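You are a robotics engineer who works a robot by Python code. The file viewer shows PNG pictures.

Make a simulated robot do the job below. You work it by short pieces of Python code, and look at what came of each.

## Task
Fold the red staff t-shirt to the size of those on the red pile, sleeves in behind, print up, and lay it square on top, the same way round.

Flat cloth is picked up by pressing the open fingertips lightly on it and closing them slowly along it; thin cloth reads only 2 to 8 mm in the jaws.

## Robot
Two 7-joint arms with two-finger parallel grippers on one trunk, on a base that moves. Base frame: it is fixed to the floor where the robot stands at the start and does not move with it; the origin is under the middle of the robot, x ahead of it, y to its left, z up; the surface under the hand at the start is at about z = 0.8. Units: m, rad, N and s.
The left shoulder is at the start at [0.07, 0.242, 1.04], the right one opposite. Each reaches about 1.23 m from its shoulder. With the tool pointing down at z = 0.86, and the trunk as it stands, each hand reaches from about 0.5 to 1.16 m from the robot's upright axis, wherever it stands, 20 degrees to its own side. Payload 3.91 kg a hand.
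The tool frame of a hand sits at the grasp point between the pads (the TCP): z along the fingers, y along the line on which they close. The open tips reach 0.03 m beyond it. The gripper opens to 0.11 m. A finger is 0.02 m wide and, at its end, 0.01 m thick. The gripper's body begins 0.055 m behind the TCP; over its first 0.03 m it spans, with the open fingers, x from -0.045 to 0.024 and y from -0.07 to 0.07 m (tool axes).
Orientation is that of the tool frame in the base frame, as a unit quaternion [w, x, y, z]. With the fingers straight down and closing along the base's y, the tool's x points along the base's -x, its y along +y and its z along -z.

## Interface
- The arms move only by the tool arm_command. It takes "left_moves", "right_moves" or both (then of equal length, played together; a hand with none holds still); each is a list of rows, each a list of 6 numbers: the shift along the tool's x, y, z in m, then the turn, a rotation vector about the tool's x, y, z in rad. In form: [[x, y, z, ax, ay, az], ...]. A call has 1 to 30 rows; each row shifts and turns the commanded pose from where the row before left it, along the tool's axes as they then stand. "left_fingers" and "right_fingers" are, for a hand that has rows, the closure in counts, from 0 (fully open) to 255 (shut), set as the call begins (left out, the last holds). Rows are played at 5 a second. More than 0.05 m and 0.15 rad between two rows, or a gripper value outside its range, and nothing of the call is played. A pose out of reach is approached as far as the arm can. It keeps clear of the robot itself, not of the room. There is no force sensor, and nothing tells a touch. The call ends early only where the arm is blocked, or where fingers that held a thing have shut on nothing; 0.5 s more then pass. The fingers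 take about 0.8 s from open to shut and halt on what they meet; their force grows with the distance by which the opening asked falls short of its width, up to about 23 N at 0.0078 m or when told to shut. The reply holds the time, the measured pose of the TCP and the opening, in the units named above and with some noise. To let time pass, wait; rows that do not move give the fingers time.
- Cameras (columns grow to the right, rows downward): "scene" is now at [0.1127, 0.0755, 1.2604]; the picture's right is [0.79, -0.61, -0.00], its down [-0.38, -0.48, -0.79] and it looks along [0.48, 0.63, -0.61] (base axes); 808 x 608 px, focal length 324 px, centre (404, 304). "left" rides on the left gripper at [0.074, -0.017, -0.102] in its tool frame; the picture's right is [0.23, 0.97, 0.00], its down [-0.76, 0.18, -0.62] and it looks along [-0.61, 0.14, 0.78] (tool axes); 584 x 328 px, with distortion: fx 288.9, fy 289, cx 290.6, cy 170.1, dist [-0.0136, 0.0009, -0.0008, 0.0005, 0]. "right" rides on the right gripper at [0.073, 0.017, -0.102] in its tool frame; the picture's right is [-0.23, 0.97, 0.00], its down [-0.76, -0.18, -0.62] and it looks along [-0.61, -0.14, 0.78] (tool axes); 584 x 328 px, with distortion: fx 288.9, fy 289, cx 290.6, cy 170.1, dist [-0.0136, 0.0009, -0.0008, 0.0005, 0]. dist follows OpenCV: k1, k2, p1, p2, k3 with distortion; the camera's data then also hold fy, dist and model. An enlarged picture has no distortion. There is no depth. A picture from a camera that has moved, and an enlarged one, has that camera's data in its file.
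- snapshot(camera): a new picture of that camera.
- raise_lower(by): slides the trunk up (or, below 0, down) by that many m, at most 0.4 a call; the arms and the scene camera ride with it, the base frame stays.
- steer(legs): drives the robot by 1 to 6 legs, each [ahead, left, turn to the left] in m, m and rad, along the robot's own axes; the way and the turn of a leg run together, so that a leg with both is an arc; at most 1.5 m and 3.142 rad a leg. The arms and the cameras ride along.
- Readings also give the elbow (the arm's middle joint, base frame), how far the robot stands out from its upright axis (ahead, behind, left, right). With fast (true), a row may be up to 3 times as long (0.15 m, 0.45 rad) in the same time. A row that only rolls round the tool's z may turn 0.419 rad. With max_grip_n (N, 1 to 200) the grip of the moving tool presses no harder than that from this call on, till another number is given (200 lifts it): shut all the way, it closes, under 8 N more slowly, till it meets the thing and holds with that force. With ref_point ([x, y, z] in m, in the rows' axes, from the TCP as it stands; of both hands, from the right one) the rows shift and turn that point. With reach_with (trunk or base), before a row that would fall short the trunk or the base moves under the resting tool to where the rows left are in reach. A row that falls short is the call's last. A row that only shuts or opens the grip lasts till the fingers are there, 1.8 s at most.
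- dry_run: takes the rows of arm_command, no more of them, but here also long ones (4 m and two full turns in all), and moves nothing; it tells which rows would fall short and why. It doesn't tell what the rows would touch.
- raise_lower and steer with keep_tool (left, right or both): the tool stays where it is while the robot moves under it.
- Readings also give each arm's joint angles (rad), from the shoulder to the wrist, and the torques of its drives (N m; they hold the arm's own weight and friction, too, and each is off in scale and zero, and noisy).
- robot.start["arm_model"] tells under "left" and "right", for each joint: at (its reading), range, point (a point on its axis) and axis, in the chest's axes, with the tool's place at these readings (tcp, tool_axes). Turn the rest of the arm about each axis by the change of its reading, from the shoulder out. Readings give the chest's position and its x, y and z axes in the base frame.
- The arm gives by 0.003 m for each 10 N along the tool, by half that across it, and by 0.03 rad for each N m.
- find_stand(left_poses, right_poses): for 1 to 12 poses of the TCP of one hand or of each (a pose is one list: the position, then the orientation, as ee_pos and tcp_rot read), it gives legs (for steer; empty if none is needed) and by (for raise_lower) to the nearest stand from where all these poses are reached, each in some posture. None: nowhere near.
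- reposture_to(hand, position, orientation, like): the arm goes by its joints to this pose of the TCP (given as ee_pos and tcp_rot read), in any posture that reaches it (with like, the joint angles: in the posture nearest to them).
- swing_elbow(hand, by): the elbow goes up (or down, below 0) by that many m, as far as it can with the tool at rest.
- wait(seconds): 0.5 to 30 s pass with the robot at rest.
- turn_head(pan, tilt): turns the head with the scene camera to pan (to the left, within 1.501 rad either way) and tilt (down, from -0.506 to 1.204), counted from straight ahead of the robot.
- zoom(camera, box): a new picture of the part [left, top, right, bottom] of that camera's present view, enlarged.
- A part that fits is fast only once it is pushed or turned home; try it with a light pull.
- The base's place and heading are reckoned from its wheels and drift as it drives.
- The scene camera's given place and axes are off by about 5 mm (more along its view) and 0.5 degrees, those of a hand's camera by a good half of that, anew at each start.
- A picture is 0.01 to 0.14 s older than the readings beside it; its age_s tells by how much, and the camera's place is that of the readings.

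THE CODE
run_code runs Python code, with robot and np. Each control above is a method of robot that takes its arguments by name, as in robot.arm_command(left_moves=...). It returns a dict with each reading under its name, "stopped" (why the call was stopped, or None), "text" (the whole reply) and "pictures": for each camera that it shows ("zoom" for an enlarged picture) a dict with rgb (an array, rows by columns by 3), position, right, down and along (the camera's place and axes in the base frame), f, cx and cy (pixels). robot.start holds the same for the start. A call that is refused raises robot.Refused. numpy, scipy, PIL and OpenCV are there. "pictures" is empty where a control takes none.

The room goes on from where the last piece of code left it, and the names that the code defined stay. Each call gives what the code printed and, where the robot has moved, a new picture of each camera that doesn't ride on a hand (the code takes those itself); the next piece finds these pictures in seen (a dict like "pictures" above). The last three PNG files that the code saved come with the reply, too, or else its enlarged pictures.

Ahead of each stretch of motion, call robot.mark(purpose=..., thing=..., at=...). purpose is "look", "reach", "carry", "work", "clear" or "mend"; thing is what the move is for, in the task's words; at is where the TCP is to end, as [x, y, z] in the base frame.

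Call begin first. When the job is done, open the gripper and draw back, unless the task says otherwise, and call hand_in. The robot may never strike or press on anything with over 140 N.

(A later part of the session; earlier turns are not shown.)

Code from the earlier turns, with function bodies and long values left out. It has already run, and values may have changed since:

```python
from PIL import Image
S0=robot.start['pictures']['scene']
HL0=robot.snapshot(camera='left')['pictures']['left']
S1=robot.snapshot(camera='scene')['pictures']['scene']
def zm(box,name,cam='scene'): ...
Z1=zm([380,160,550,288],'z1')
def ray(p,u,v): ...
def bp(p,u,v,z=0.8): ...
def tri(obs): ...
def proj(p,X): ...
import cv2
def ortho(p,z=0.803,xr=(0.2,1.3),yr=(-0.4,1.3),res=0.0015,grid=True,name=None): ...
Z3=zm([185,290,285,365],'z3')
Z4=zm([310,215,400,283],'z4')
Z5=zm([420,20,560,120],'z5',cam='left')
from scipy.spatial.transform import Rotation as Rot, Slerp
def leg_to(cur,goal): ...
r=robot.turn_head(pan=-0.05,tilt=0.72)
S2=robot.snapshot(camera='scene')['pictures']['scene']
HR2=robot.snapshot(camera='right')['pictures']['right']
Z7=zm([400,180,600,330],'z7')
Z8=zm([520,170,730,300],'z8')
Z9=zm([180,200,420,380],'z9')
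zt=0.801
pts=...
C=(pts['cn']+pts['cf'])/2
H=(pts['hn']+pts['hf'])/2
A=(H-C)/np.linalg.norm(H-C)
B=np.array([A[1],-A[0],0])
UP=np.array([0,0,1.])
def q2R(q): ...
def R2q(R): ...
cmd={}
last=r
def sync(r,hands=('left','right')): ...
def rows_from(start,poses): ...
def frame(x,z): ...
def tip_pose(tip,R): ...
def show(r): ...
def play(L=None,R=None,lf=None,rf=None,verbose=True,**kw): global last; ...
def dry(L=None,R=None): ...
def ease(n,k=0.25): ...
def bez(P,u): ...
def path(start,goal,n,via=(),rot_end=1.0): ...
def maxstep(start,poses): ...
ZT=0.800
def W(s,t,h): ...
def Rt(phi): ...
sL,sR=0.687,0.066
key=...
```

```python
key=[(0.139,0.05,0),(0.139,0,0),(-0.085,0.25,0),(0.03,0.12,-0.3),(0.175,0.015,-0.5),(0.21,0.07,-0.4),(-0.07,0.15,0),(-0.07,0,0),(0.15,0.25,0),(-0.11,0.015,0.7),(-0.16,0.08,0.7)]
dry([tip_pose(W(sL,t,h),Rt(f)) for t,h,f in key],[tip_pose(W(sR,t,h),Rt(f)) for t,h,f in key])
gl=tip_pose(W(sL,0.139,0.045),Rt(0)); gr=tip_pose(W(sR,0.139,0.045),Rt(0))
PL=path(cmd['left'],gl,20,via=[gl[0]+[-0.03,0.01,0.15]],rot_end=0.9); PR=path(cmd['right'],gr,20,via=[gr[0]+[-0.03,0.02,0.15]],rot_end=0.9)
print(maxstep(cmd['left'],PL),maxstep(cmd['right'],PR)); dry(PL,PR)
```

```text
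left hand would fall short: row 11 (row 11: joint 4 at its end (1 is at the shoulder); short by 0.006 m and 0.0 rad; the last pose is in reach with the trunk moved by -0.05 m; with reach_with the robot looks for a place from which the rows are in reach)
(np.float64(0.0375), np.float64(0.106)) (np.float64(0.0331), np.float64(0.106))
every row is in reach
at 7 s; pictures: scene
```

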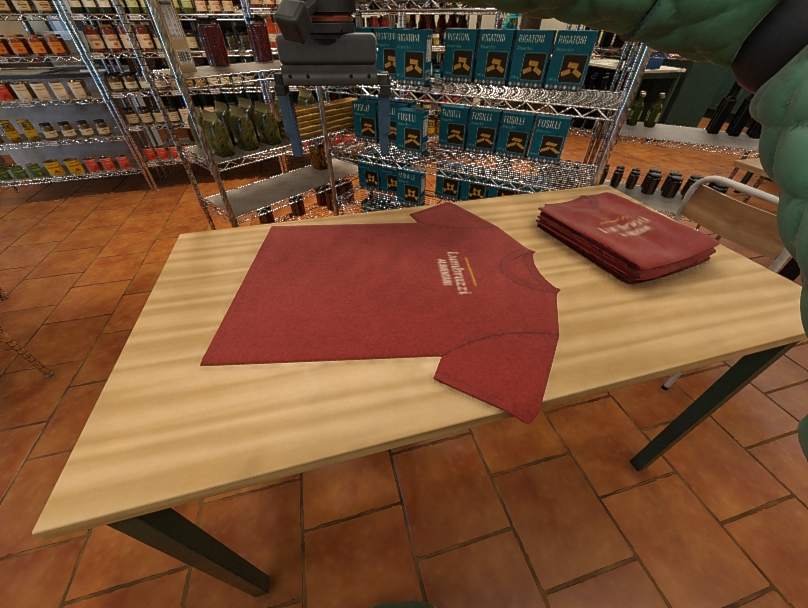

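```python
robot.mark(purpose='reach',thing='red staff t-shirt (far fold line, hem and shoulder)',at=[float(v) for v in tip_pose(W(sR,0.139,0),Rt(0))[0]])
r=play(PL,PR,lf=93,rf=93)
def hands(name='h'):
    a=robot.snapshot(camera='left')['pictures']['left'];b=robot.snapshot(camera='right')['pictures']['right']
    Image.fromarray(cv2.resize(np.vstack([a['rgb'],b['rgb']]),None,fx=1.5,fy=1.5,interpolation=cv2.INTER_CUBIC)).save(name+'.png');return a,b
HL3,HR3=hands()
```

```text
t 11.8 stopped None
left [0.8058 1.0336 0.8766] tip [0.8058 1.0336 0.8466] w 0.07 err mm [-0.6 -0.9  1.6] rot [ 0.002 -0.001  0.003]
   q [-1.014, 2.534, 0.723, 1.48, 2.101, -1.154, -0.998] tau [52.93, 10.41, 13.06, -8.07, 0.1, -0.01, 0.05] elbow [0.344, 1.156, 1.258]
right [0.9464 0.428  0.8765] tip [0.9465 0.4281 0.8465] w 0.07 err mm [-0.3 -1.5  1.5] rot [ 0.003 -0.002 -0.001]
   q [1.768, 0.771, -1.806, 1.47, -1.429, 1.478, -0.901] tau [48.89, -8.56, 20.63, -0.94, 0.18, -0.41, -0.24] elbow [0.595, 0.059, 1.112]
at 12 s; pictures: scene, h.png
```

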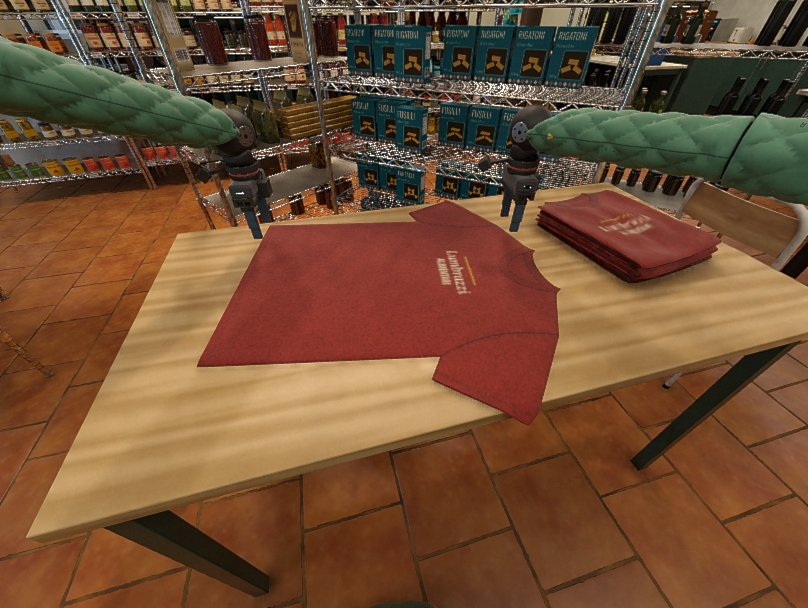

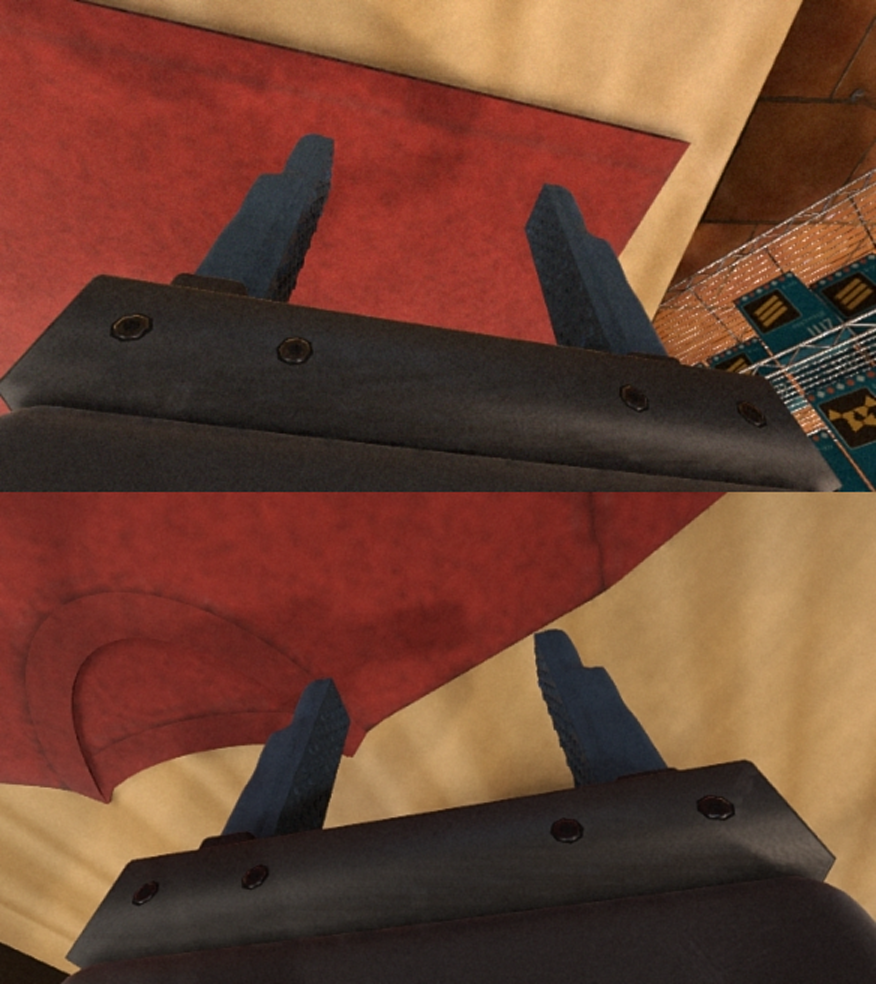

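```python
S3=seen['scene']
def hp(u,v,right=False): return (u/1.5-0.17,(v-(492 if right else 0))/1.5-0.17)
for n,obs in dict(cn=[(HR3,*hp(109,802,1)),(HR2,45,109)],cf=[(HR3,*hp(354,757,1)),(HR2,104,182)],cn2=[(HR3,*hp(109,802,1)),(Z7,650,445)],cf2=[(HR3,*hp(354,757,1)),(Z7,547,291)],
   sh=[(HR3,*hp(606,591,1)),(Z7,392,187)],hf=[(HL3,*hp(690,143)),(Z9,309,89)],hf2=[(HL3,*hp(690,143)),(S1,172,205)]).items():
    X,e=tri(obs);print(n,X.round(4),np.round(e,4))
def st(X): X=np.array(X); return np.array([(X-C)@A,(X-C)@B,X[2]]).round(4)
for z in (0.798,0.803):
    print(z,st(bp(HL3,*hp(690,143),z)),st(bp(HL3,*hp(90,2),z)),st(bp(HR3,*hp(354,757,1),z)),st(bp(HR3,*hp(109,802,1),z)),st(bp(HR3,*hp(606,591,1),z)))
```

```text
cn [0.7489 0.3183 0.7941] [0.001 0.001]
cf [0.9034 0.3604 0.8034] [0.001 0.001]
cn2 [0.7513 0.3174 0.7983] [0.0027 0.0027]
cf2 [0.9022 0.3533 0.7995] [0.002 0.002]
sh [1.0134 0.4458 0.8067] [0.0003 0.0003]
hf [0.9033 1.0803 0.804 ] [0.0001 0.0001]
hf2 [0.9041 1.0802 0.8028] [0.0002 0.0002]
0.798 [0.708  0.2481 0.798 ] [0.707  0.0032 0.798 ] [0.0032 0.0784 0.798 ] [ 0.0041 -0.0748  0.798 ] [0.0634 0.2104 0.798 ]
0.803 [0.7094 0.2446 0.803 ] [0.7085 0.0064 0.803 ] [0.0069 0.0805 0.803 ] [ 0.0078 -0.0685  0.803 ] [0.0655 0.2088 0.803 ]
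at 12 s; pictures: none, as the robot has not moved
```

```python
sync(last)
sL=0.685
gl=tip_pose(W(sL,0.138,0.005),Rt(0)); gr=tip_pose(W(sR+0.003,0.138,0.005),Rt(0))
r=play(path(cmd['left'],gl,5),path(cmd['right'],gr,5))
def shift(h,d): return (cmd[h][0]+np.array(d),cmd[h][1])
for i in range(3):
    r=play([shift('left',[0,0,-0.0025])],[shift('right',[0,0,-0.0025])])
```

```text
t 13.3 stopped None
left [0.8051 1.0323 0.835 ] tip [0.8051 1.0323 0.805 ] w 0.07 err mm [-0.8 -0.  -0. ] rot [ 0.002 -0.001  0.003]
   q [-1.059, 2.538, 0.71, 1.485, 2.077, -1.103, -0.984] tau [54.56, 8.59, 12.8, -7.47, 0.08, 0.07, 0.12] elbow [0.355, 1.157, 1.24]
right [0.9451 0.4333 0.8353] tip [0.9452 0.4333 0.8053] w 0.07 err mm [0.1 1.1 0.3] rot [ 0.    -0.003  0.   ]
   q [1.731, 0.763, -1.829, 1.471, -1.449, 1.428, -0.892] tau [50.29, -6.14, 21.61, -0.68, 0.3, -0.4, -0.04] elbow [0.599, 0.064, 1.098]
t 14.0 stopped None
left [0.8055 1.0327 0.833 ] tip [0.8055 1.0327 0.803 ] w 0.07 err mm [-0.4  0.4  0.5] rot [ 0.002 -0.001  0.003]
   q [-1.063, 2.539, 0.712, 1.484, 2.077, -1.1, -0.984] tau [53.42, 8.37, 12.35, -7.47, -0.05, -0.19, -0.02] elbow [0.356, 1.157, 1.239]
right [0.945  0.433  0.8329] tip [0.945  0.433  0.8029] w 0.07 err mm [-0.   0.8  0.4] rot [ 0.002 -0.001 -0.001]
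   q [1.728, 0.763, -1.829, 1.471, -1.449, 1.426, -0.892] tau [47.61, -6.73, 20.66, 0.35, 0.09, -0.31, -0.08] elbow [0.599, 0.064, 1.096]
t 14.4 stopped None
left [0.8054 1.0324 0.8324] tip [0.8054 1.0324 0.8024] w 0.07 err mm [-0.5  0.1  2.4] rot [ 0.002 -0.001  0.003]
   q [-1.065, 2.539, 0.712, 1.482, 2.077, -1.1, -0.984] tau [49.89, 9.5, 10.92, -6.74, 0.14, -0.01, 0.02] elbow [0.357, 1.156, 1.238]
right [0.9449 0.4331 0.8324] tip [0.9449 0.4331 0.8024] w 0.07 err mm [-0.1  0.9  2.4] rot [ 0.002 -0.001 -0.001]
   q [1.726, 0.763, -1.829, 1.468, -1.449, 1.424, -0.894] tau [46.01, -6.12, 18.95, -0.69, 0.29, -0.29, -0.22] elbow [0.599, 0.064, 1.096]
t 14.8 stopped None
left [0.8055 1.0324 0.8321] tip [0.8055 1.0324 0.8021] w 0.07 err mm [-0.4  0.1  4.6] rot [ 0.002 -0.001  0.003]
   q [-1.068, 2.541, 0.712, 1.48, 2.077, -1.1, -0.986] tau [46.25, 10.17, 9.86, -5.41, 0.21, 0.23, 0.03] elbow [0.357, 1.156, 1.238]
right [0.945  0.4331 0.8321] tip [0.945  0.4332 0.8021] w 0.07 err mm [-0.   0.9  4.6] rot [ 0.003  0.    -0.001]
   q [1.724, 0.761, -1.827, 1.466, -1.449, 1.424, -0.894] tau [41.42, -6.78, 16.96, 0.85, 0.16, -0.43, -0.15] elbow [0.6, 0.065, 1.095]
at 15 s; pictures: scene
```

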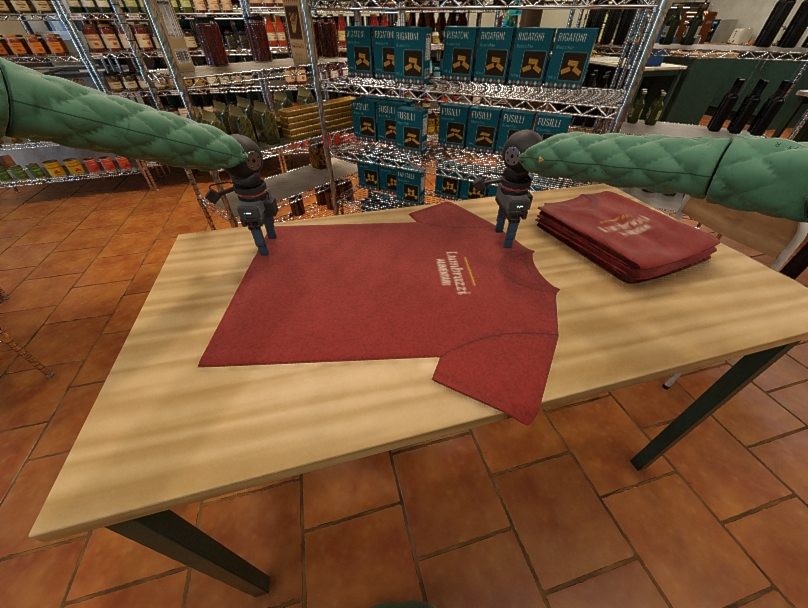

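```python
robot.mark(purpose='work',thing='red staff t-shirt (pinch the far fold line)',at=[float(v) for v in cmd['right'][0]])
r=play([shift('left',[0,0,0.0015])],[shift('right',[0,0,0.0015])],lf=115,rf=115,verbose=False)
for c in (138,160,183):
    r=play([cmd['left']],[cmd['right']],lf=c,rf=c,verbose=False)
show(r)
HL4,HR4=hands()
```

```text
t 18.1 stopped None
left [0.8057 1.0322 0.8322] tip [0.8057 1.0322 0.8022] w 0.0298 err mm [-0.2 -0.1  3.2] rot [ 0.    -0.    -0.004]
   q [-1.07, 2.539, 0.716, 1.478, 2.079, -1.101, -0.995] tau [47.34, 7.88, 9.63, -6.32, -0.05, -0.13, 0.04] elbow [0.357, 1.156, 1.237]
right [0.9455 0.4333 0.8321] tip [0.9454 0.4334 0.8021] w 0.0304 err mm [0.5 1.1 3.1] rot [ 0.002  0.003 -0.001]
   q [1.724, 0.759, -1.827, 1.461, -1.445, 1.429, -0.897] tau [42.69, -6.04, 18.09, -0.65, -0.03, -0.42, -0.01] elbow [0.6, 0.066, 1.095]
at 18 s; pictures: scene, h.png
```

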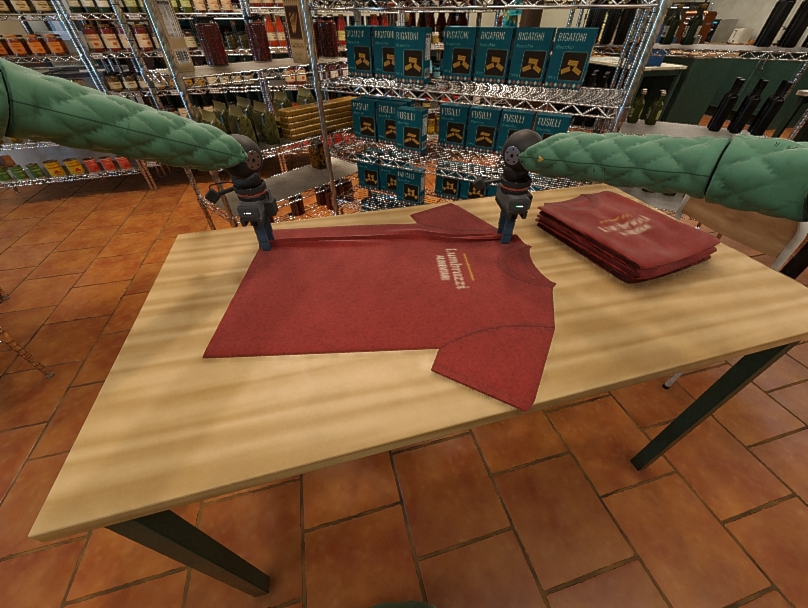

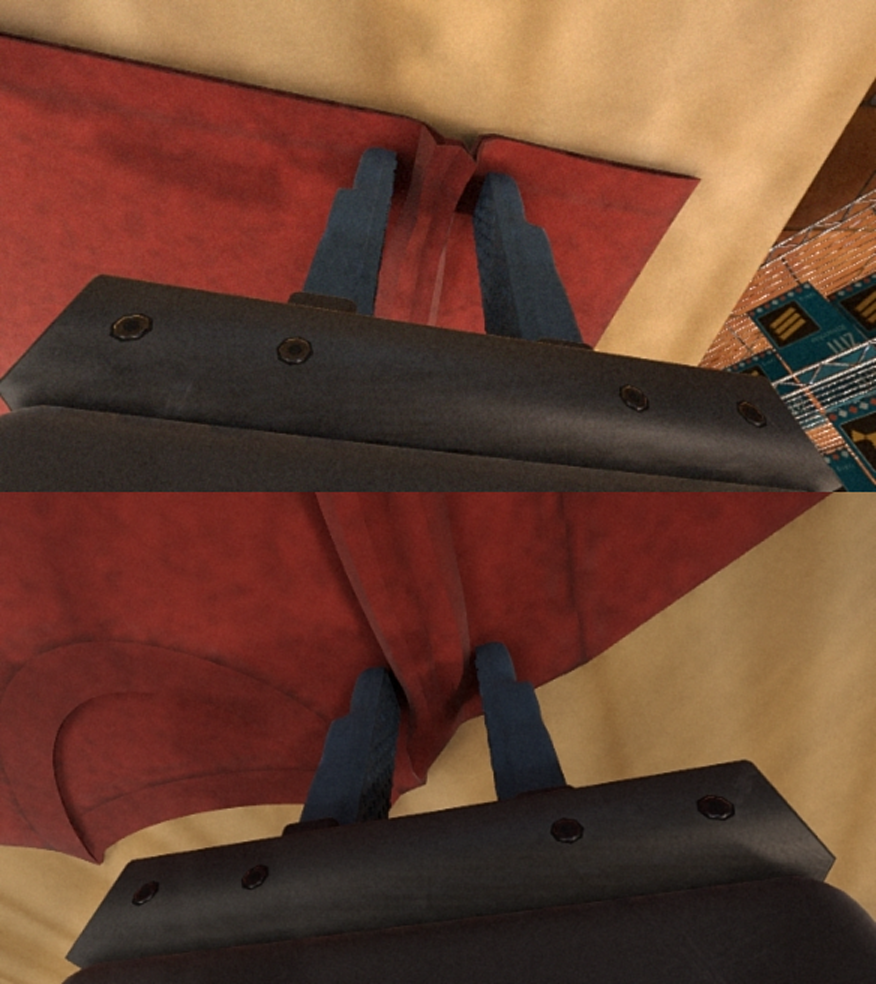

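```python
for c in (205,228,255):
    r=play([cmd['left']],[cmd['right']],lf=c,rf=c,verbose=False)
show(r)
HL4,HR4=hands()
z=zm([220,50,360,150],'z',cam='left')
```

```text
t 21.3 stopped None
left [0.8059 1.0322 0.8323] tip [0.8059 1.0321 0.8023] w 0.0066 err mm [ 0.  -0.1  3.3] rot [-0.003 -0.    -0.003]
   q [-1.07, 2.539, 0.717, 1.477, 2.08, -1.101, -0.995] tau [47.12, 8.48, 9.45, -6.31, -0.09, -0.05, 0.02] elbow [0.357, 1.157, 1.236]
right [0.9453 0.4335 0.8323] tip [0.9452 0.4337 0.8023] w 0.005 err mm [0.3 1.3 3.3] rot [ 0.005  0.003 -0.001]
   q [1.723, 0.761, -1.826, 1.463, -1.445, 1.428, -0.895] tau [42.56, -5.65, 16.7, -0.37, -0.05, -0.37, -0.21] elbow [0.6, 0.065, 1.094]
at 23 s; pictures: scene, h.png, z.png
```

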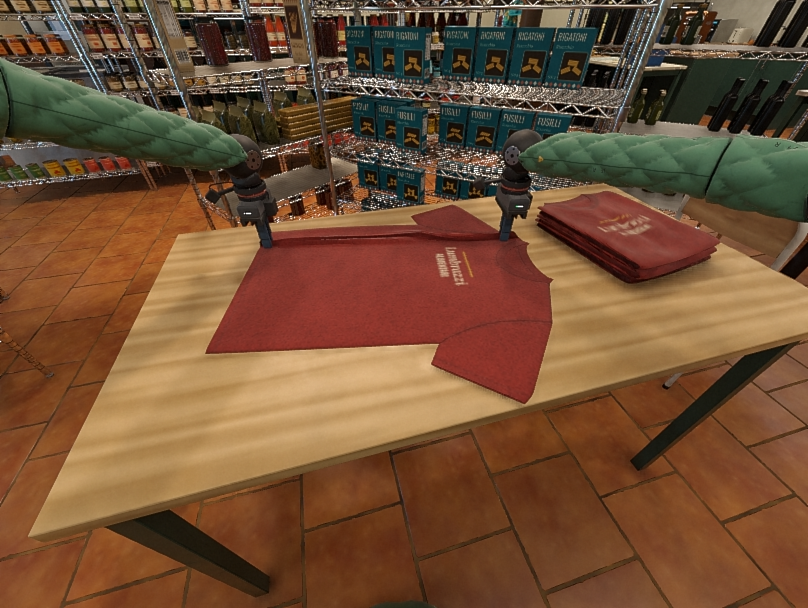

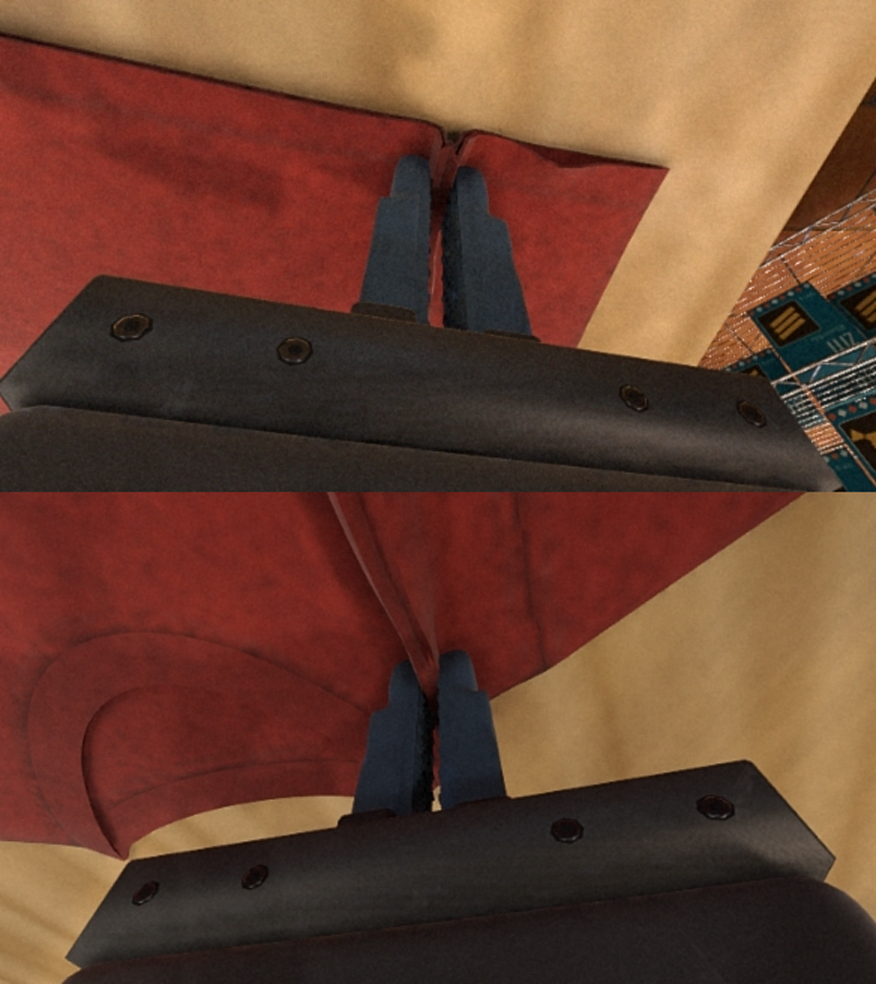

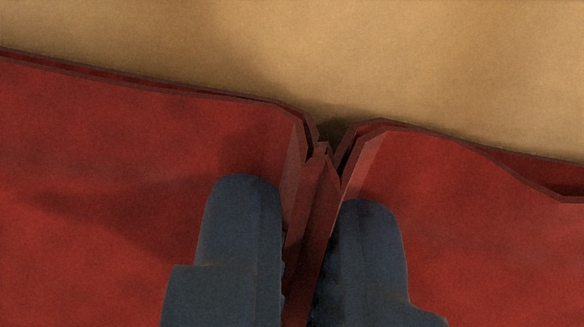

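```python
sR2=sR+0.003
def both(keys,n,sl,sr,Rf=Rt):
    # keys: control points (t,h,phi) of a smooth curve through them
    from scipy.interpolate import PchipInterpolator as PC
    K=np.array(keys,float); d=np.r_[0,np.cumsum(np.linalg.norm(np.diff(K[:,:3]*[1,1,0.15],axis=0),axis=1))]; f=PC(d/d[-1],K)
    Q=f(np.clip(ease(n),0,1))
    ds=Q[:,3] if K.shape[1]>3 else np.zeros(n)
    return [tip_pose(W(sl+e,q[0],q[1]),Rf(q[2])) for q,e in zip(Q,ds)],[tip_pose(W(sr-e,q[0],q[1]),Rf(q[2])) for q,e in zip(Q,ds)]
PL,PR=both([(0.138,-0.001,0,0),(0.125,0.04,0,0.001),(0.04,0.15,0,0.002),(-0.08,0.255,0,0.002)],16,sL,sR2)
print(maxstep(cmd['left'],PL))
robot.mark(purpose='work',thing='red staff t-shirt (fold the far side and sleeve in behind)',at=[float(v) for v in tip_pose(W(sR2,0.175,0.015),Rt(-0.5))[0]])
r=play(PL,PR)
HL5,HR5=hands()
```

```text
(np.float64(0.0267), np.float64(0.0))
t 26.7 stopped None
left [0.5931 0.9858 1.085 ] tip [0.5931 0.9858 1.055 ] w 0.0066 err mm [ 0.1  0.8 -0. ] rot [-0.002  0.001 -0.004]
   q [-0.532, 2.306, 0.703, 1.943, 2.159, -1.379, -0.813] tau [35.66, 19.63, 12.61, -9.74, -0.05, -0.3, 0.03] elbow [0.142, 1.209, 1.353]
right [0.733  0.3819 1.0852] tip [0.7329 0.382  1.0552] w 0.0049 err mm [-0.1  0.9  0.2] rot [ 0.002  0.003 -0.001]
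   q [2.065, 1.012, -1.712, 1.932, -1.229, 1.735, -0.646] tau [35.33, -15.36, 19.8, -3.54, 0.05, -0.13, -0.06] elbow [0.493, -0.054, 1.185]
at 27 s; pictures: scene, h.png
```

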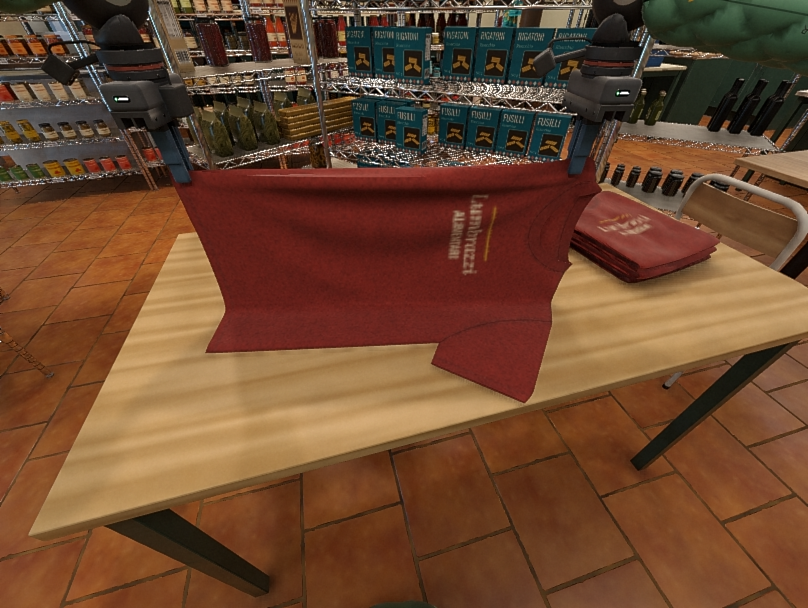

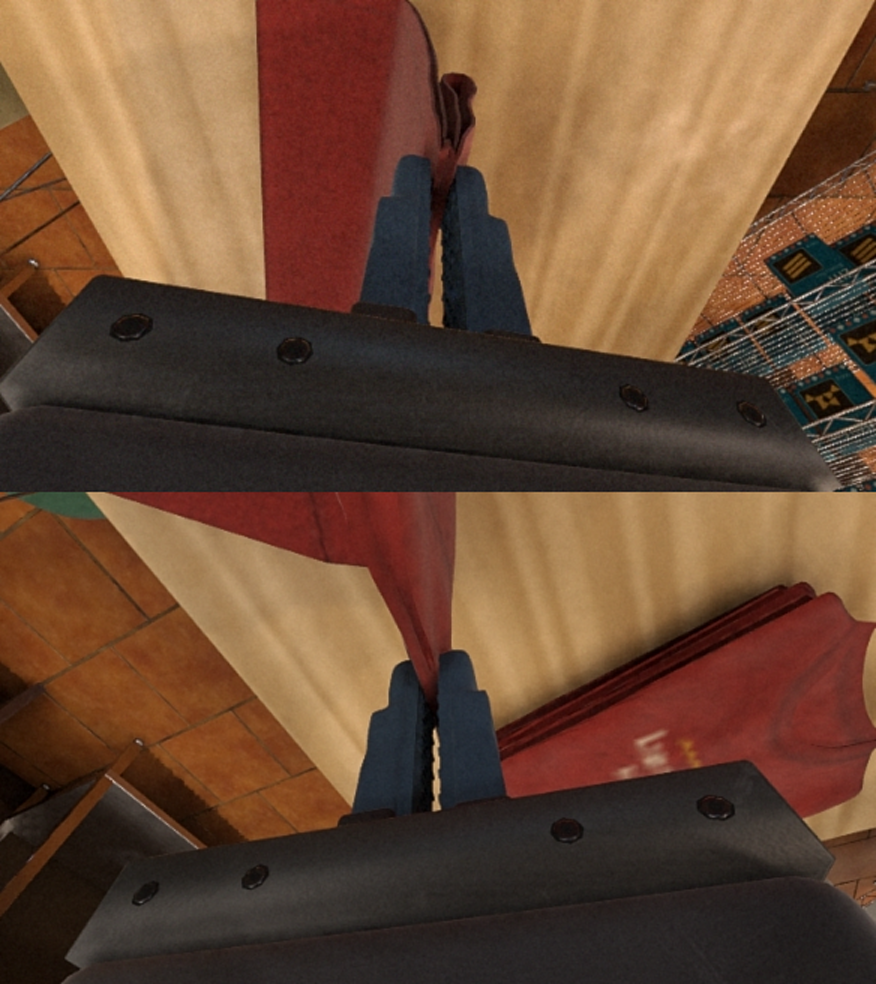

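```python
PL,PR=both([(-0.08,0.255,0,0.002),(-0.058,0.213,-0.03,0.002),(0.015,0.143,-0.15,0.002),(0.087,0.078,-0.32,0.002),(0.14,0.036,-0.44,0.002),(0.178,0.016,-0.5,0.002)],24,sL,sR2)
print(maxstep(cmd['left'],PL)); 
t_=robot.dry_run(left_moves=rows_from(cmd['left'],PL),right_moves=rows_from(cmd['right'],PR))['text'];print(t_)
if 'every row' in t_:
    r=play(PL,PR)
    HL6,HR6=hands()
```

```text
(np.float64(0.0192), np.float64(0.033))
left hand would fall short: row 18, 19, 20, 21, 22, 23, 24 (row 18: joint 1, 2 at its end (1 is at the shoulder); short by 0.015 m and 0.035 rad; another posture of the arm reaches the last pose; with reach_with the robot looks for a place from which the rows are in reach)
at 28 s; pictures: scene
```

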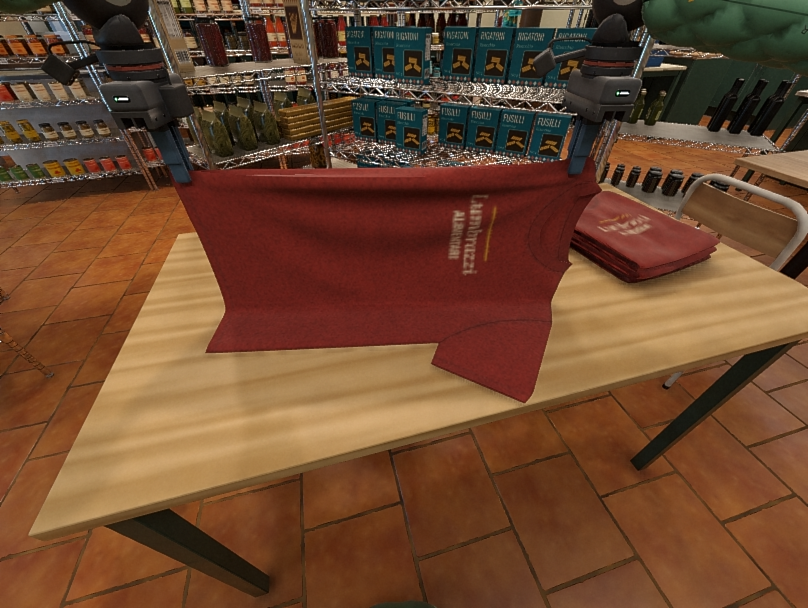

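```python
AM=robot.start['arm_model']
def fk(h,q,full=False):
    m=AM[h];R=np.eye(3);t=np.zeros(3);ax=[];pt=[]
    for i in range(7):
        a=np.array(m['axis'][i]);a=a/np.linalg.norm(a);p=np.array(m['point'][i])
        ax.append(R@a);pt.append(R@p+t)
        Ri=Rot.from_rotvec(a*(q[i]-m['at'][i])).as_matrix()
        t=R@(p-Ri@p)+t;R=R@Ri
    P=R@np.array(m['tcp'])+t;T=R@np.array(m['tool_axes']).T
    return (P,T,ax,pt) if full else (P,T)
def chest(r): return np.array(r['chest position']),np.array(r['chest axes']).T
cp,cR=chest(last)
for h in ('left','right'):
    P,T=fk(h,last[h+'_joint angles']);print(cp+cR@P,last[h+'_ee_pos'],(cR@T).round(3)[:,0],q2R(last[h+'_tcp_rot']).as_matrix().round(3)[:,0])
from scipy.optimize import least_squares
def ik(h,pose,q0,cp,cR,w=0.02):
    rg=np.array(AM[h]['range']);lo=rg[:,0]+0.02;hi=rg[:,1]-0.02
    Pt=cR.T@(pose[0]-cp);Tt=cR.T@pose[1].as_matrix()
    def f(q):
        P,T=fk(h,q);return np.r_[(P-Pt)*10,Rot.from_matrix(T@Tt.T).as_rotvec()*3,w*(q-q0)]
    s=least_squares(f,np.clip(q0,lo+1e-6,hi-1e-6),bounds=(lo,hi));e=f(s.x)
    return s.x,np.linalg.norm(e[:3])/10,np.linalg.norm(e[3:6])/3
def follow(h,poses,q0,cp,cR):
    q=np.array(q0);E=[]
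    for p in poses:
        q,e,er=ik(h,p,q,cp,cR);E.append(e)
    return q,max(E)
for dz in (0,-0.08,-0.15,0.1):
  for dx in (0,0.06):
    c2=cp+[0,0,dz]+dx*B
    print(dz,dx,[(lambda a:(a[0].round(2),round(a[1],4)))(follow(h,[cmd[h]]+P_[::3]+P_[-1:],last[h+'_joint angles'],c2,cR)) for h,P_ in (('left',PL),('right',PR))])
for ph in (0,0.2,0.35):
    a,b=both([(-0.08,0.255,0,0.002),(-0.058,0.213,0,0.002),(0.015,0.143,-0.3*ph,0.002),(0.087,0.078,-0.64*ph,0.002),(0.14,0.036,-0.88*ph,0.002),(0.178,0.016,-ph,0.002)],24,sL,sR2)
    print(ph);dry(a,b)
```

```text
[0.58661564 0.98044631 1.09059809] [0.5931, 0.9858, 1.085] [-0.222  0.975  0.003] [-0.222  0.975 -0.001]
[0.7271527  0.37675317 1.08915138] [0.733, 0.3819, 1.0852] [-0.225  0.974  0.006] [-0.225  0.974  0.003]
0 0 [(array([-1.13,  2.55,  0.77,  1.28,  2.31, -1.48, -1.16]), np.float64(0.081)), (array([ 1.65,  0.46, -1.85,  0.86, -1.18,  1.9 , -1.18]), np.float64(0.0))]
0 0.06 [(array([-1.13,  2.55,  0.76,  1.33,  2.31, -1.52, -1.13]), np.float64(0.0438)), (array([ 1.69,  0.59, -1.86,  1.14, -1.15,  1.85, -1.05]), np.float64(0.0))]
-0.08 0 [(array([-1.13,  2.55,  0.89,  1.21,  2.27, -1.64, -1.14]), np.float64(0.0657)), (array([ 1.73,  0.46, -1.83,  0.85, -1.16,  1.99, -1.17]), np.float64(0.0))]
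-0.08 0.06 [(array([-1.13,  2.55,  0.88,  1.26,  2.29, -1.69, -1.1 ]), np.float64(0.0269)), (array([ 1.76,  0.59, -1.83,  1.13, -1.12,  1.94, -1.03]), np.float64(0.0))]
-0.15 0 [(array([-1.13,  2.55,  1.  ,  1.15,  2.24, -1.78, -1.12]), np.float64(0.0585)), (array([ 1.87,  0.42, -2.05,  0.82, -0.97,  1.99, -1.22]), np.float64(0.0))]
-0.15 0.06 [(array([-1.13,  2.55,  1.  ,  1.2 ,  2.25, -1.83, -1.08]), np.float64(0.0183)), (array([ 1.86,  0.58, -1.88,  1.11, -1.05,  1.99, -1.04]), np.float64(0.0))]
0.1 0 [(array([-1.13,  2.55,  0.64,  1.37,  2.33, -1.28, -1.18]), np.float64(0.1105)), (array([ 1.55,  0.44, -1.87,  0.81, -1.2 ,  1.81, -1.22]), np.float64(0.0))]
0.1 0.06 [(array([-1.13,  2.55,  0.63,  1.42,  2.34, -1.3 , -1.15]), np.float64(0.0753)), (array([ 1.59,  0.57, -1.88,  1.1 , -1.19,  1.75, -1.08]), np.float64(0.0))]
0
every row is in reach
0.2
left hand would fall short: row 20, 21, 22, 23, 24 (row 20: joint 1, 2 at its end (1 is at the shoulder); short by 0.004 m and 0.0 rad; another posture of the arm reaches the last pose; with reach_with the robot looks for a place from which the rows are in reach)
0.35
left hand would fall short: row 19, 20, 21, 22, 23, 24 (row 19: joint 1, 2 at its end (1 is at the shoulder); short by 0.012 m and 0.017 rad; another posture of the arm reaches the last pose; with reach_with the robot looks for a place from which the rows are in reach)
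at 28 s; pictures: scene
```

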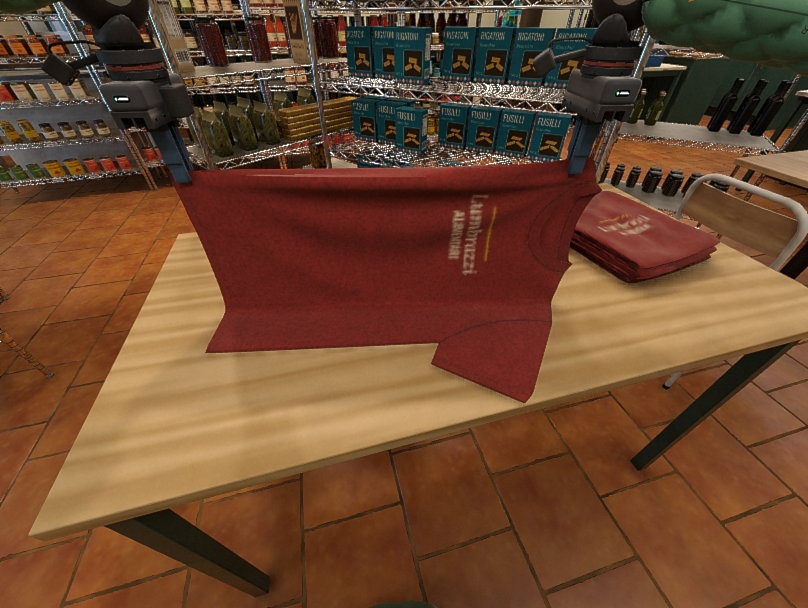

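```python
def keysA(ph): return [(-0.08,0.255,0,0.002),(-0.058,0.213,0,0.002),(0.015,0.143,-0.3*ph,0.002),(0.087,0.078,-0.64*ph,0.002),(0.138,0.036,-0.88*ph,0.002),(0.176,0.013,-ph,0.002)]
def both2(kl,kr,n,sl,sr,Rf=Rt):
    from scipy.interpolate import PchipInterpolator as PC
    KL=np.array(kl,float);KR=np.array(kr,float); d=np.r_[0,np.cumsum(np.linalg.norm(np.diff(KR[:,:3]*[1,1,0.15],axis=0),axis=1))];u=np.clip(ease(n),0,1)
    return [tip_pose(W(sl+q[3],q[0],q[1]),Rf(q[2])) for q in PC(d/d[-1],KL)(u)],[tip_pose(W(sr-q[3],q[0],q[1]),Rf(q[2])) for q in PC(d/d[-1],KR)(u)]
PL,PR=both2(keysA(0),keysA(0.4),24,sL,sR2)
t_=robot.dry_run(left_moves=rows_from(cmd['left'],PL),right_moves=rows_from(cmd['right'],PR))['text'];print(t_)
if 'every row' in t_:
    r=play(PL,PR)
    HL6,HR6=hands()
```

```text
every row is in reach
t 34.0 stopped None
left [0.8421 1.0433 0.843 ] tip [0.8421 1.0432 0.813 ] w 0.0066 err mm [-0.3  0.5 -0. ] rot [-0.004  0.001 -0.004]
   q [-1.14, 2.545, 0.82, 1.363, 2.049, -1.185, -1.031] tau [56.54, 7.07, 12.86, -7.92, -0.11, -0.12, 0.04] elbow [0.372, 1.155, 1.212]
right [0.9938 0.4423 0.8406] tip [0.9825 0.4396 0.8129] w 0.0049 err mm [-0.1  0.8 -0. ] rot [-0.001 -0.003  0.002]
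   q [1.686, 0.543, -1.847, 1.021, -1.208, 1.791, -1.121] tau [57.64, -3.85, 17.76, -1.52, 0.12, 0.04, -0.1] elbow [0.643, 0.176, 1.086]
at 34 s; pictures: scene, h.png
```

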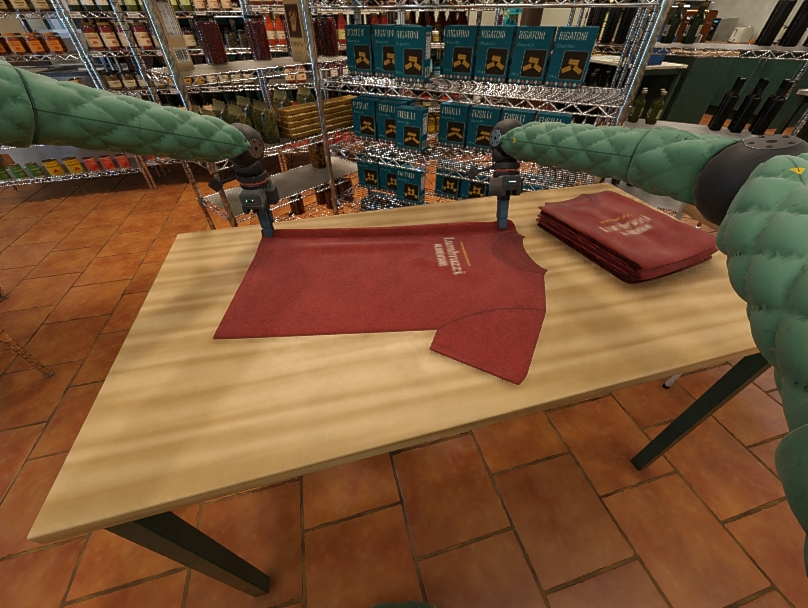

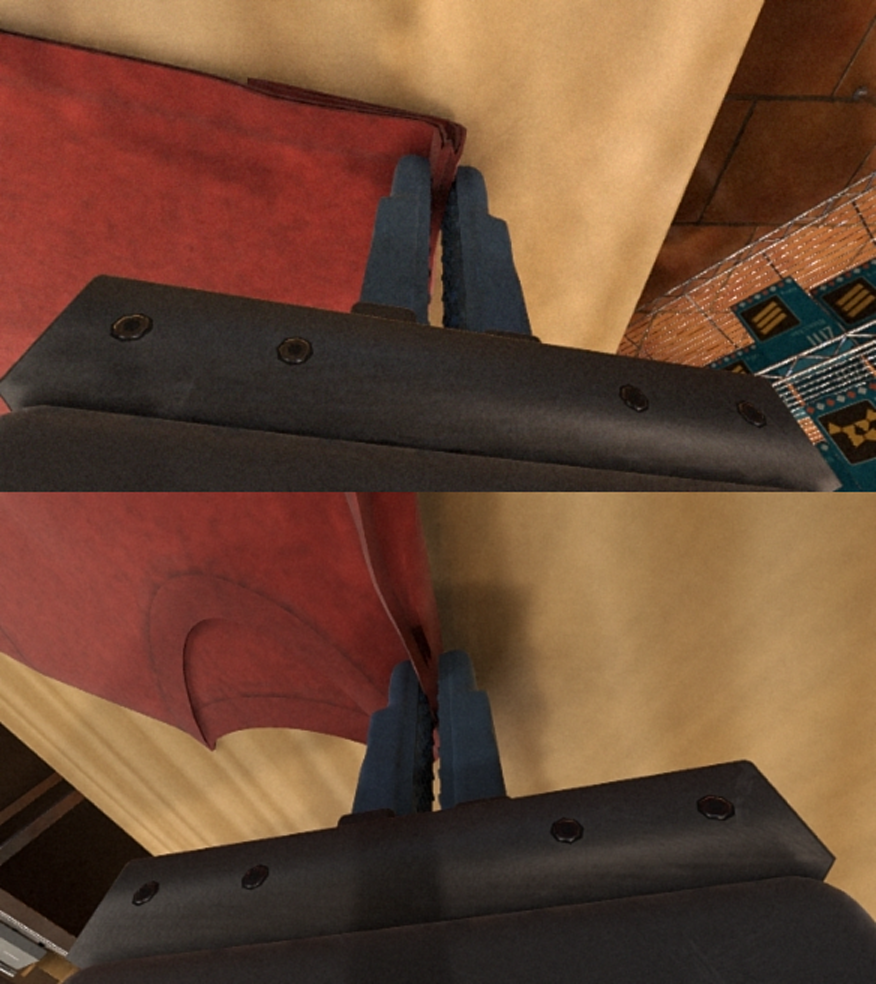

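```python
def keysB(ph): return [(0.176,0.013,-ph,0.002),(0.186,0.02,-ph,0.002),(0.192,0.04,-ph*0.9,0.002),(0.185,0.075,-ph*0.6,0.002)]
PL,PR=both2(keysB(0),keysB(0.4),8,sL,sR2)
PL=[cmd['left']]*2+PL;PR=[cmd['right']]*2+PR
t_=robot.dry_run(left_moves=rows_from(cmd['left'],PL),right_moves=rows_from(cmd['right'],PR))['text'];print(t_)
if 'every row' in t_:
    robot.mark(purpose='clear',thing='red staff t-shirt (let go of the far fold)',at=[float(v) for v in PR[-1][0]])
    r=play(PL,PR,lf=150,rf=150)
    HL7,HR7=hands()
```

```text
left hand would fall short: row 3, 4 (row 3: joint 1, 2 at its end (1 is at the shoulder); short by 0.005 m and 0.0 rad; another posture of the arm reaches the last pose; with reach_with the robot looks for a place from which the rows are in reach)
at 34 s; pictures: scene
```

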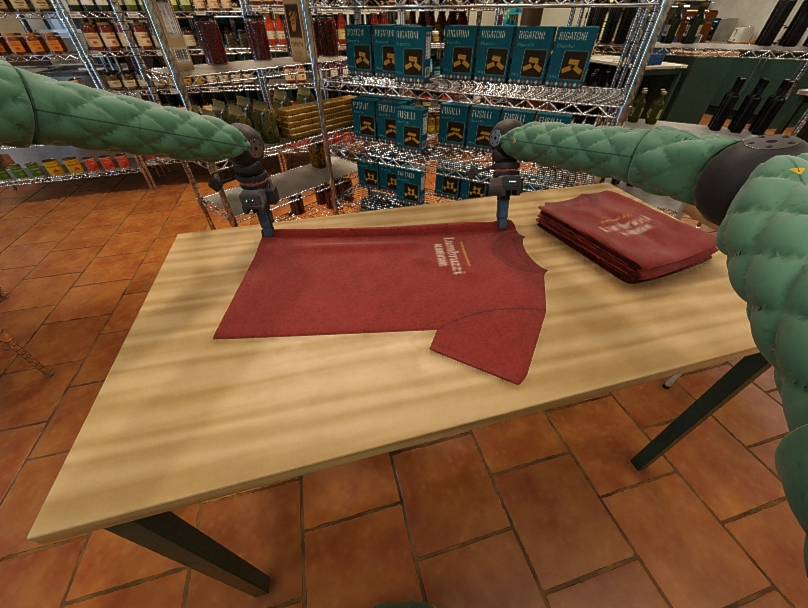

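```python
kl=[(0.176,0.013,0,0.002),(0.176,0.02,0,0.002),(0.178,0.04,0,0.002),(0.172,0.075,0,0.002)]
PL,PR=both2(kl,keysB(0.4),7,sL,sR2)
PL=[cmd['left']]*2+PL;PR=[cmd['right']]*2+PR
t_=robot.dry_run(left_moves=rows_from(cmd['left'],PL),right_moves=rows_from(cmd['right'],PR))['text'];print(t_)
if 'every row' in t_:
    robot.mark(purpose='clear',thing='red staff t-shirt (let go of the far fold)',at=[float(v) for v in PR[-1][0]])
    r=play(PL,PR,lf=130,rf=150)
    HL7,HR7=hands()
    S7=robot.snapshot(camera='scene')['pictures']['scene']
    Z10=zm([190,150,570,400],'z')
    def ortho_s(p,z=0.805,sr=(-0.1,0.85),tr=(-0.42,0.4),res=0.001,name='o',O=None,a=None,b=None):
        O=C if O is None else O;a=A if a is None else a;b=B if b is None else b
        ts=np.arange(tr[1],tr[0],-res); ss=np.arange(sr[1],sr[0],-res)
        T,S=np.meshgrid(ts,ss,indexing='ij'); X=O[None,:]+S.reshape(-1,1)*a+T.reshape(-1,1)*b; X[:,2]=z
        uv,d=proj(p,X);uv[d<=0]=-1
        im=cv2.remap(np.ascontiguousarray(p['rgb']),uv[:,0].reshape(T.shape).astype('f4'),uv[:,1].reshape(T.shape).astype('f4'),cv2.INTER_CUBIC);ov=im.copy()
        for x in np.arange(np.ceil(tr[0]*20)/20,tr[1],0.05):
            r_=int(round((tr[1]-x)/res)); cv2.line(ov,(0,r_),(im.shape[1],r_),(0,255,255),1); cv2.putText(im,'%.2f'%x,(2,r_-2),0,0.4,(255,255,255),1)
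        for y in np.arange(np.ceil(sr[0]*20)/20,sr[1],0.05):
            c=int(round((sr[1]-y)/res)); cv2.line(ov,(c,0),(c,im.shape[0]),(0,255,255),1); cv2.putText(im,'%.2f'%y,(c+2,12),0,0.4,(255,255,255),1)
        im=cv2.addWeighted(im,0.78,ov,0.22,0)
        if name: Image.fromarray(im).save(name+'.png')
        return im
    ortho_s(Z10)
```

```text
every row is in reach
t 37.5 stopped None
left [0.8377 1.0415 0.9063] tip [0.8377 1.0414 0.8763] w 0.0542 err mm [-0.8 -0.4  1.3] rot [-0.003 -0.    -0.004]
   q [-1.07, 2.534, 0.836, 1.372, 2.072, -1.257, -1.033] tau [55.04, 9.01, 13.32, -8.03, 0.05, -0.1, 0.0] elbow [0.357, 1.156, 1.24]
right [0.9976 0.4429 0.9049] tip [0.9905 0.4411 0.8758] w 0.0449 err mm [-0.6  0.4  0.8] rot [-0.007  0.005  0.004]
   q [1.761, 0.592, -1.815, 1.117, -1.262, 1.726, -1.075] tau [56.06, -6.73, 18.84, -0.94, 0.3, -0.13, -0.2] elbow [0.631, 0.149, 1.121]
at 38 s; pictures: scene, h.png, z.png, o.png
```

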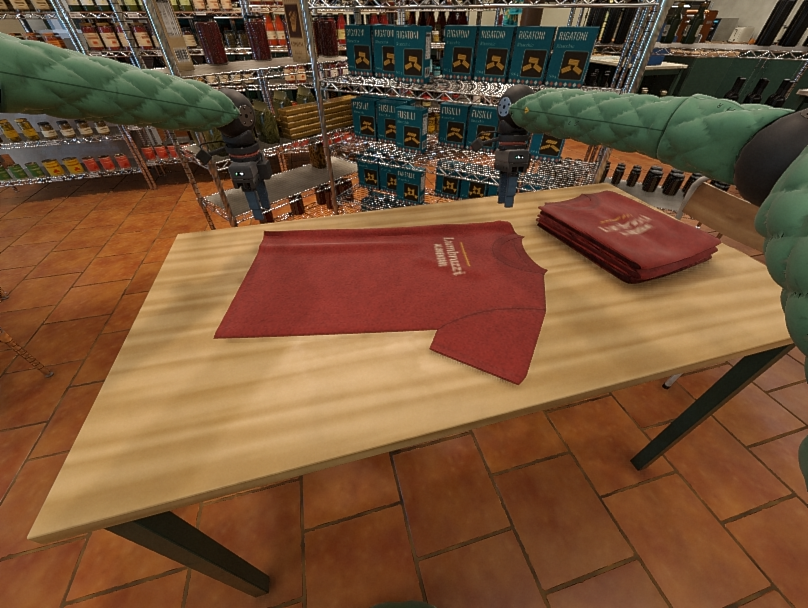

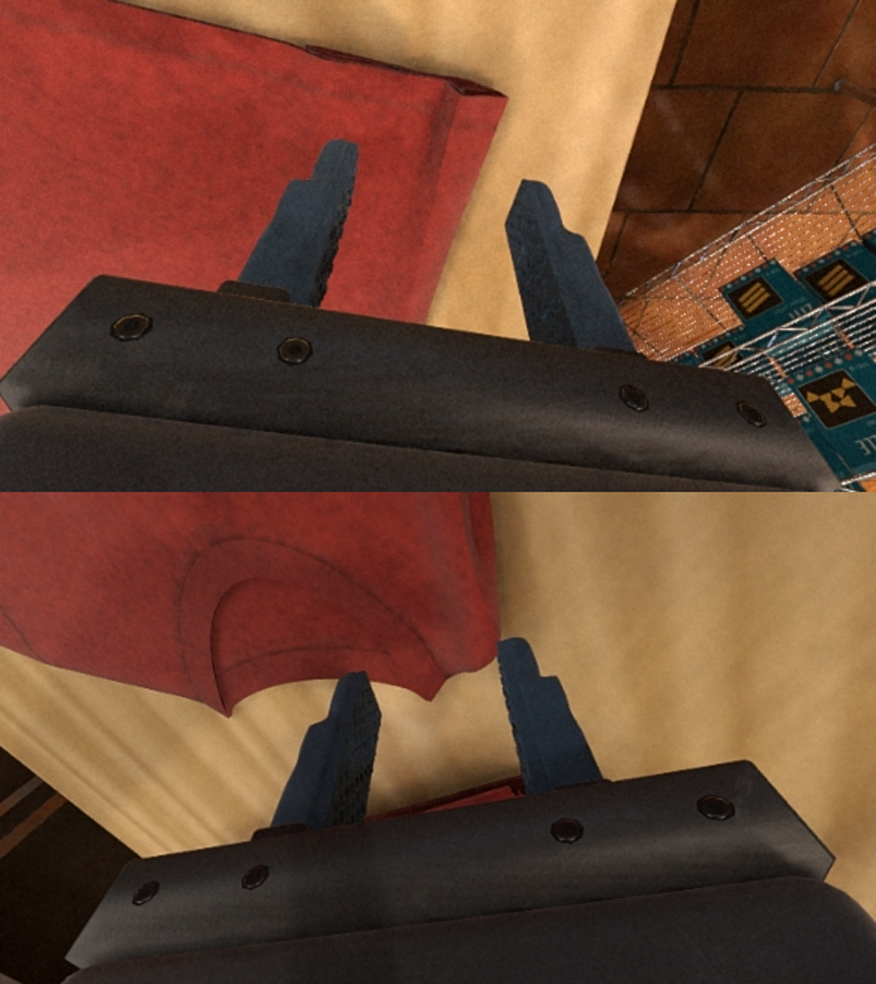

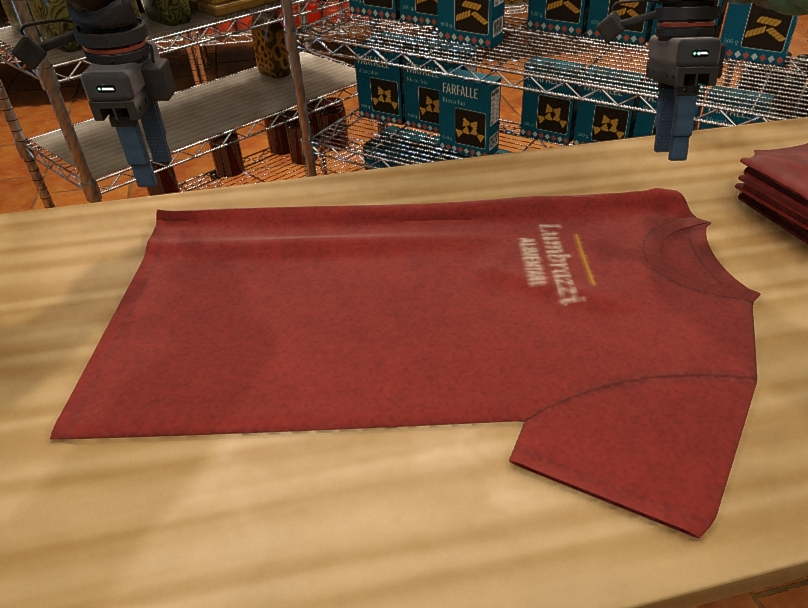

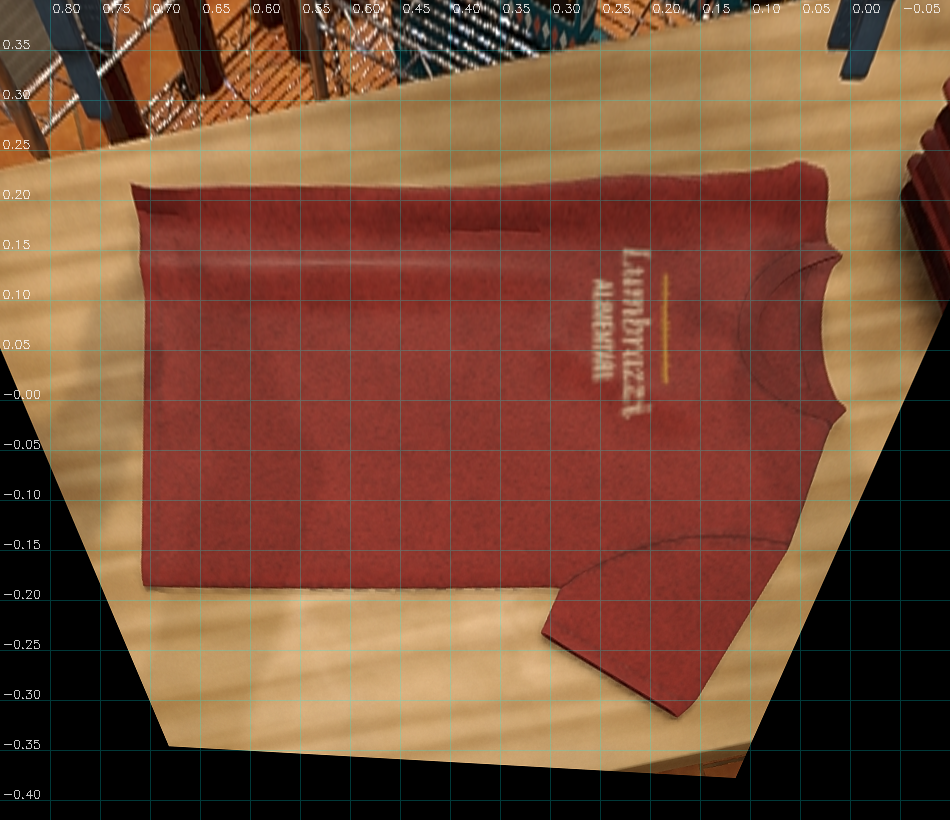

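```python
for n,obs in dict(hemfold=[(HL7,*hp(507,97)),(Z10,157,210)],cn=[(HR7,*hp(229,717,1)),(Z10,760,295)],cf=[(HR7,*hp(431,701,1)),(Z10,710,223)],shfold=[(HR7,*hp(492,664,1)),(Z10,672,190)]).items():
    X,e=tri(obs);print(n,st(X),np.round(e,4))
print('hem near',st(bp(Z10,51,438,0.802)),'arm',st(bp(Z10,526,421,0.803)),'flap end',st(bp(HL7,*hp(307,45),0.802)),'edge',st(bp(HL7,*hp(430,315),0.808)),st(bp(HR7,*hp(492,495,1),0.812)))
a=ortho_s(HL7,z=0.808,sr=(0.5,0.8),tr=(-0.1,0.3),res=0.0006,name=None);b=ortho_s(HR7,z=0.808,sr=(-0.05,0.25),tr=(-0.1,0.3),res=0.0006,name=None)
Image.fromarray(np.hstack([a,b])).save('o.png')
```

```text
hemfold [0.7082 0.1961 0.817 ] [0.0031 0.0031]
cn [ 0.0028 -0.0061  0.7993] [0.0017 0.0017]
cf [0.0079 0.148  0.8009] [0.0014 0.0014]
shfold [0.0463 0.1934 0.826 ] [0.0015 0.0015]
hem near [ 0.7081 -0.1821  0.802 ] arm [ 0.2882 -0.1859  0.803 ] flap end [0.7032 0.1086 0.802 ] edge [0.555  0.1963 0.808 ] [0.1095 0.2008 0.812 ]
at 38 s; pictures: o.png
```

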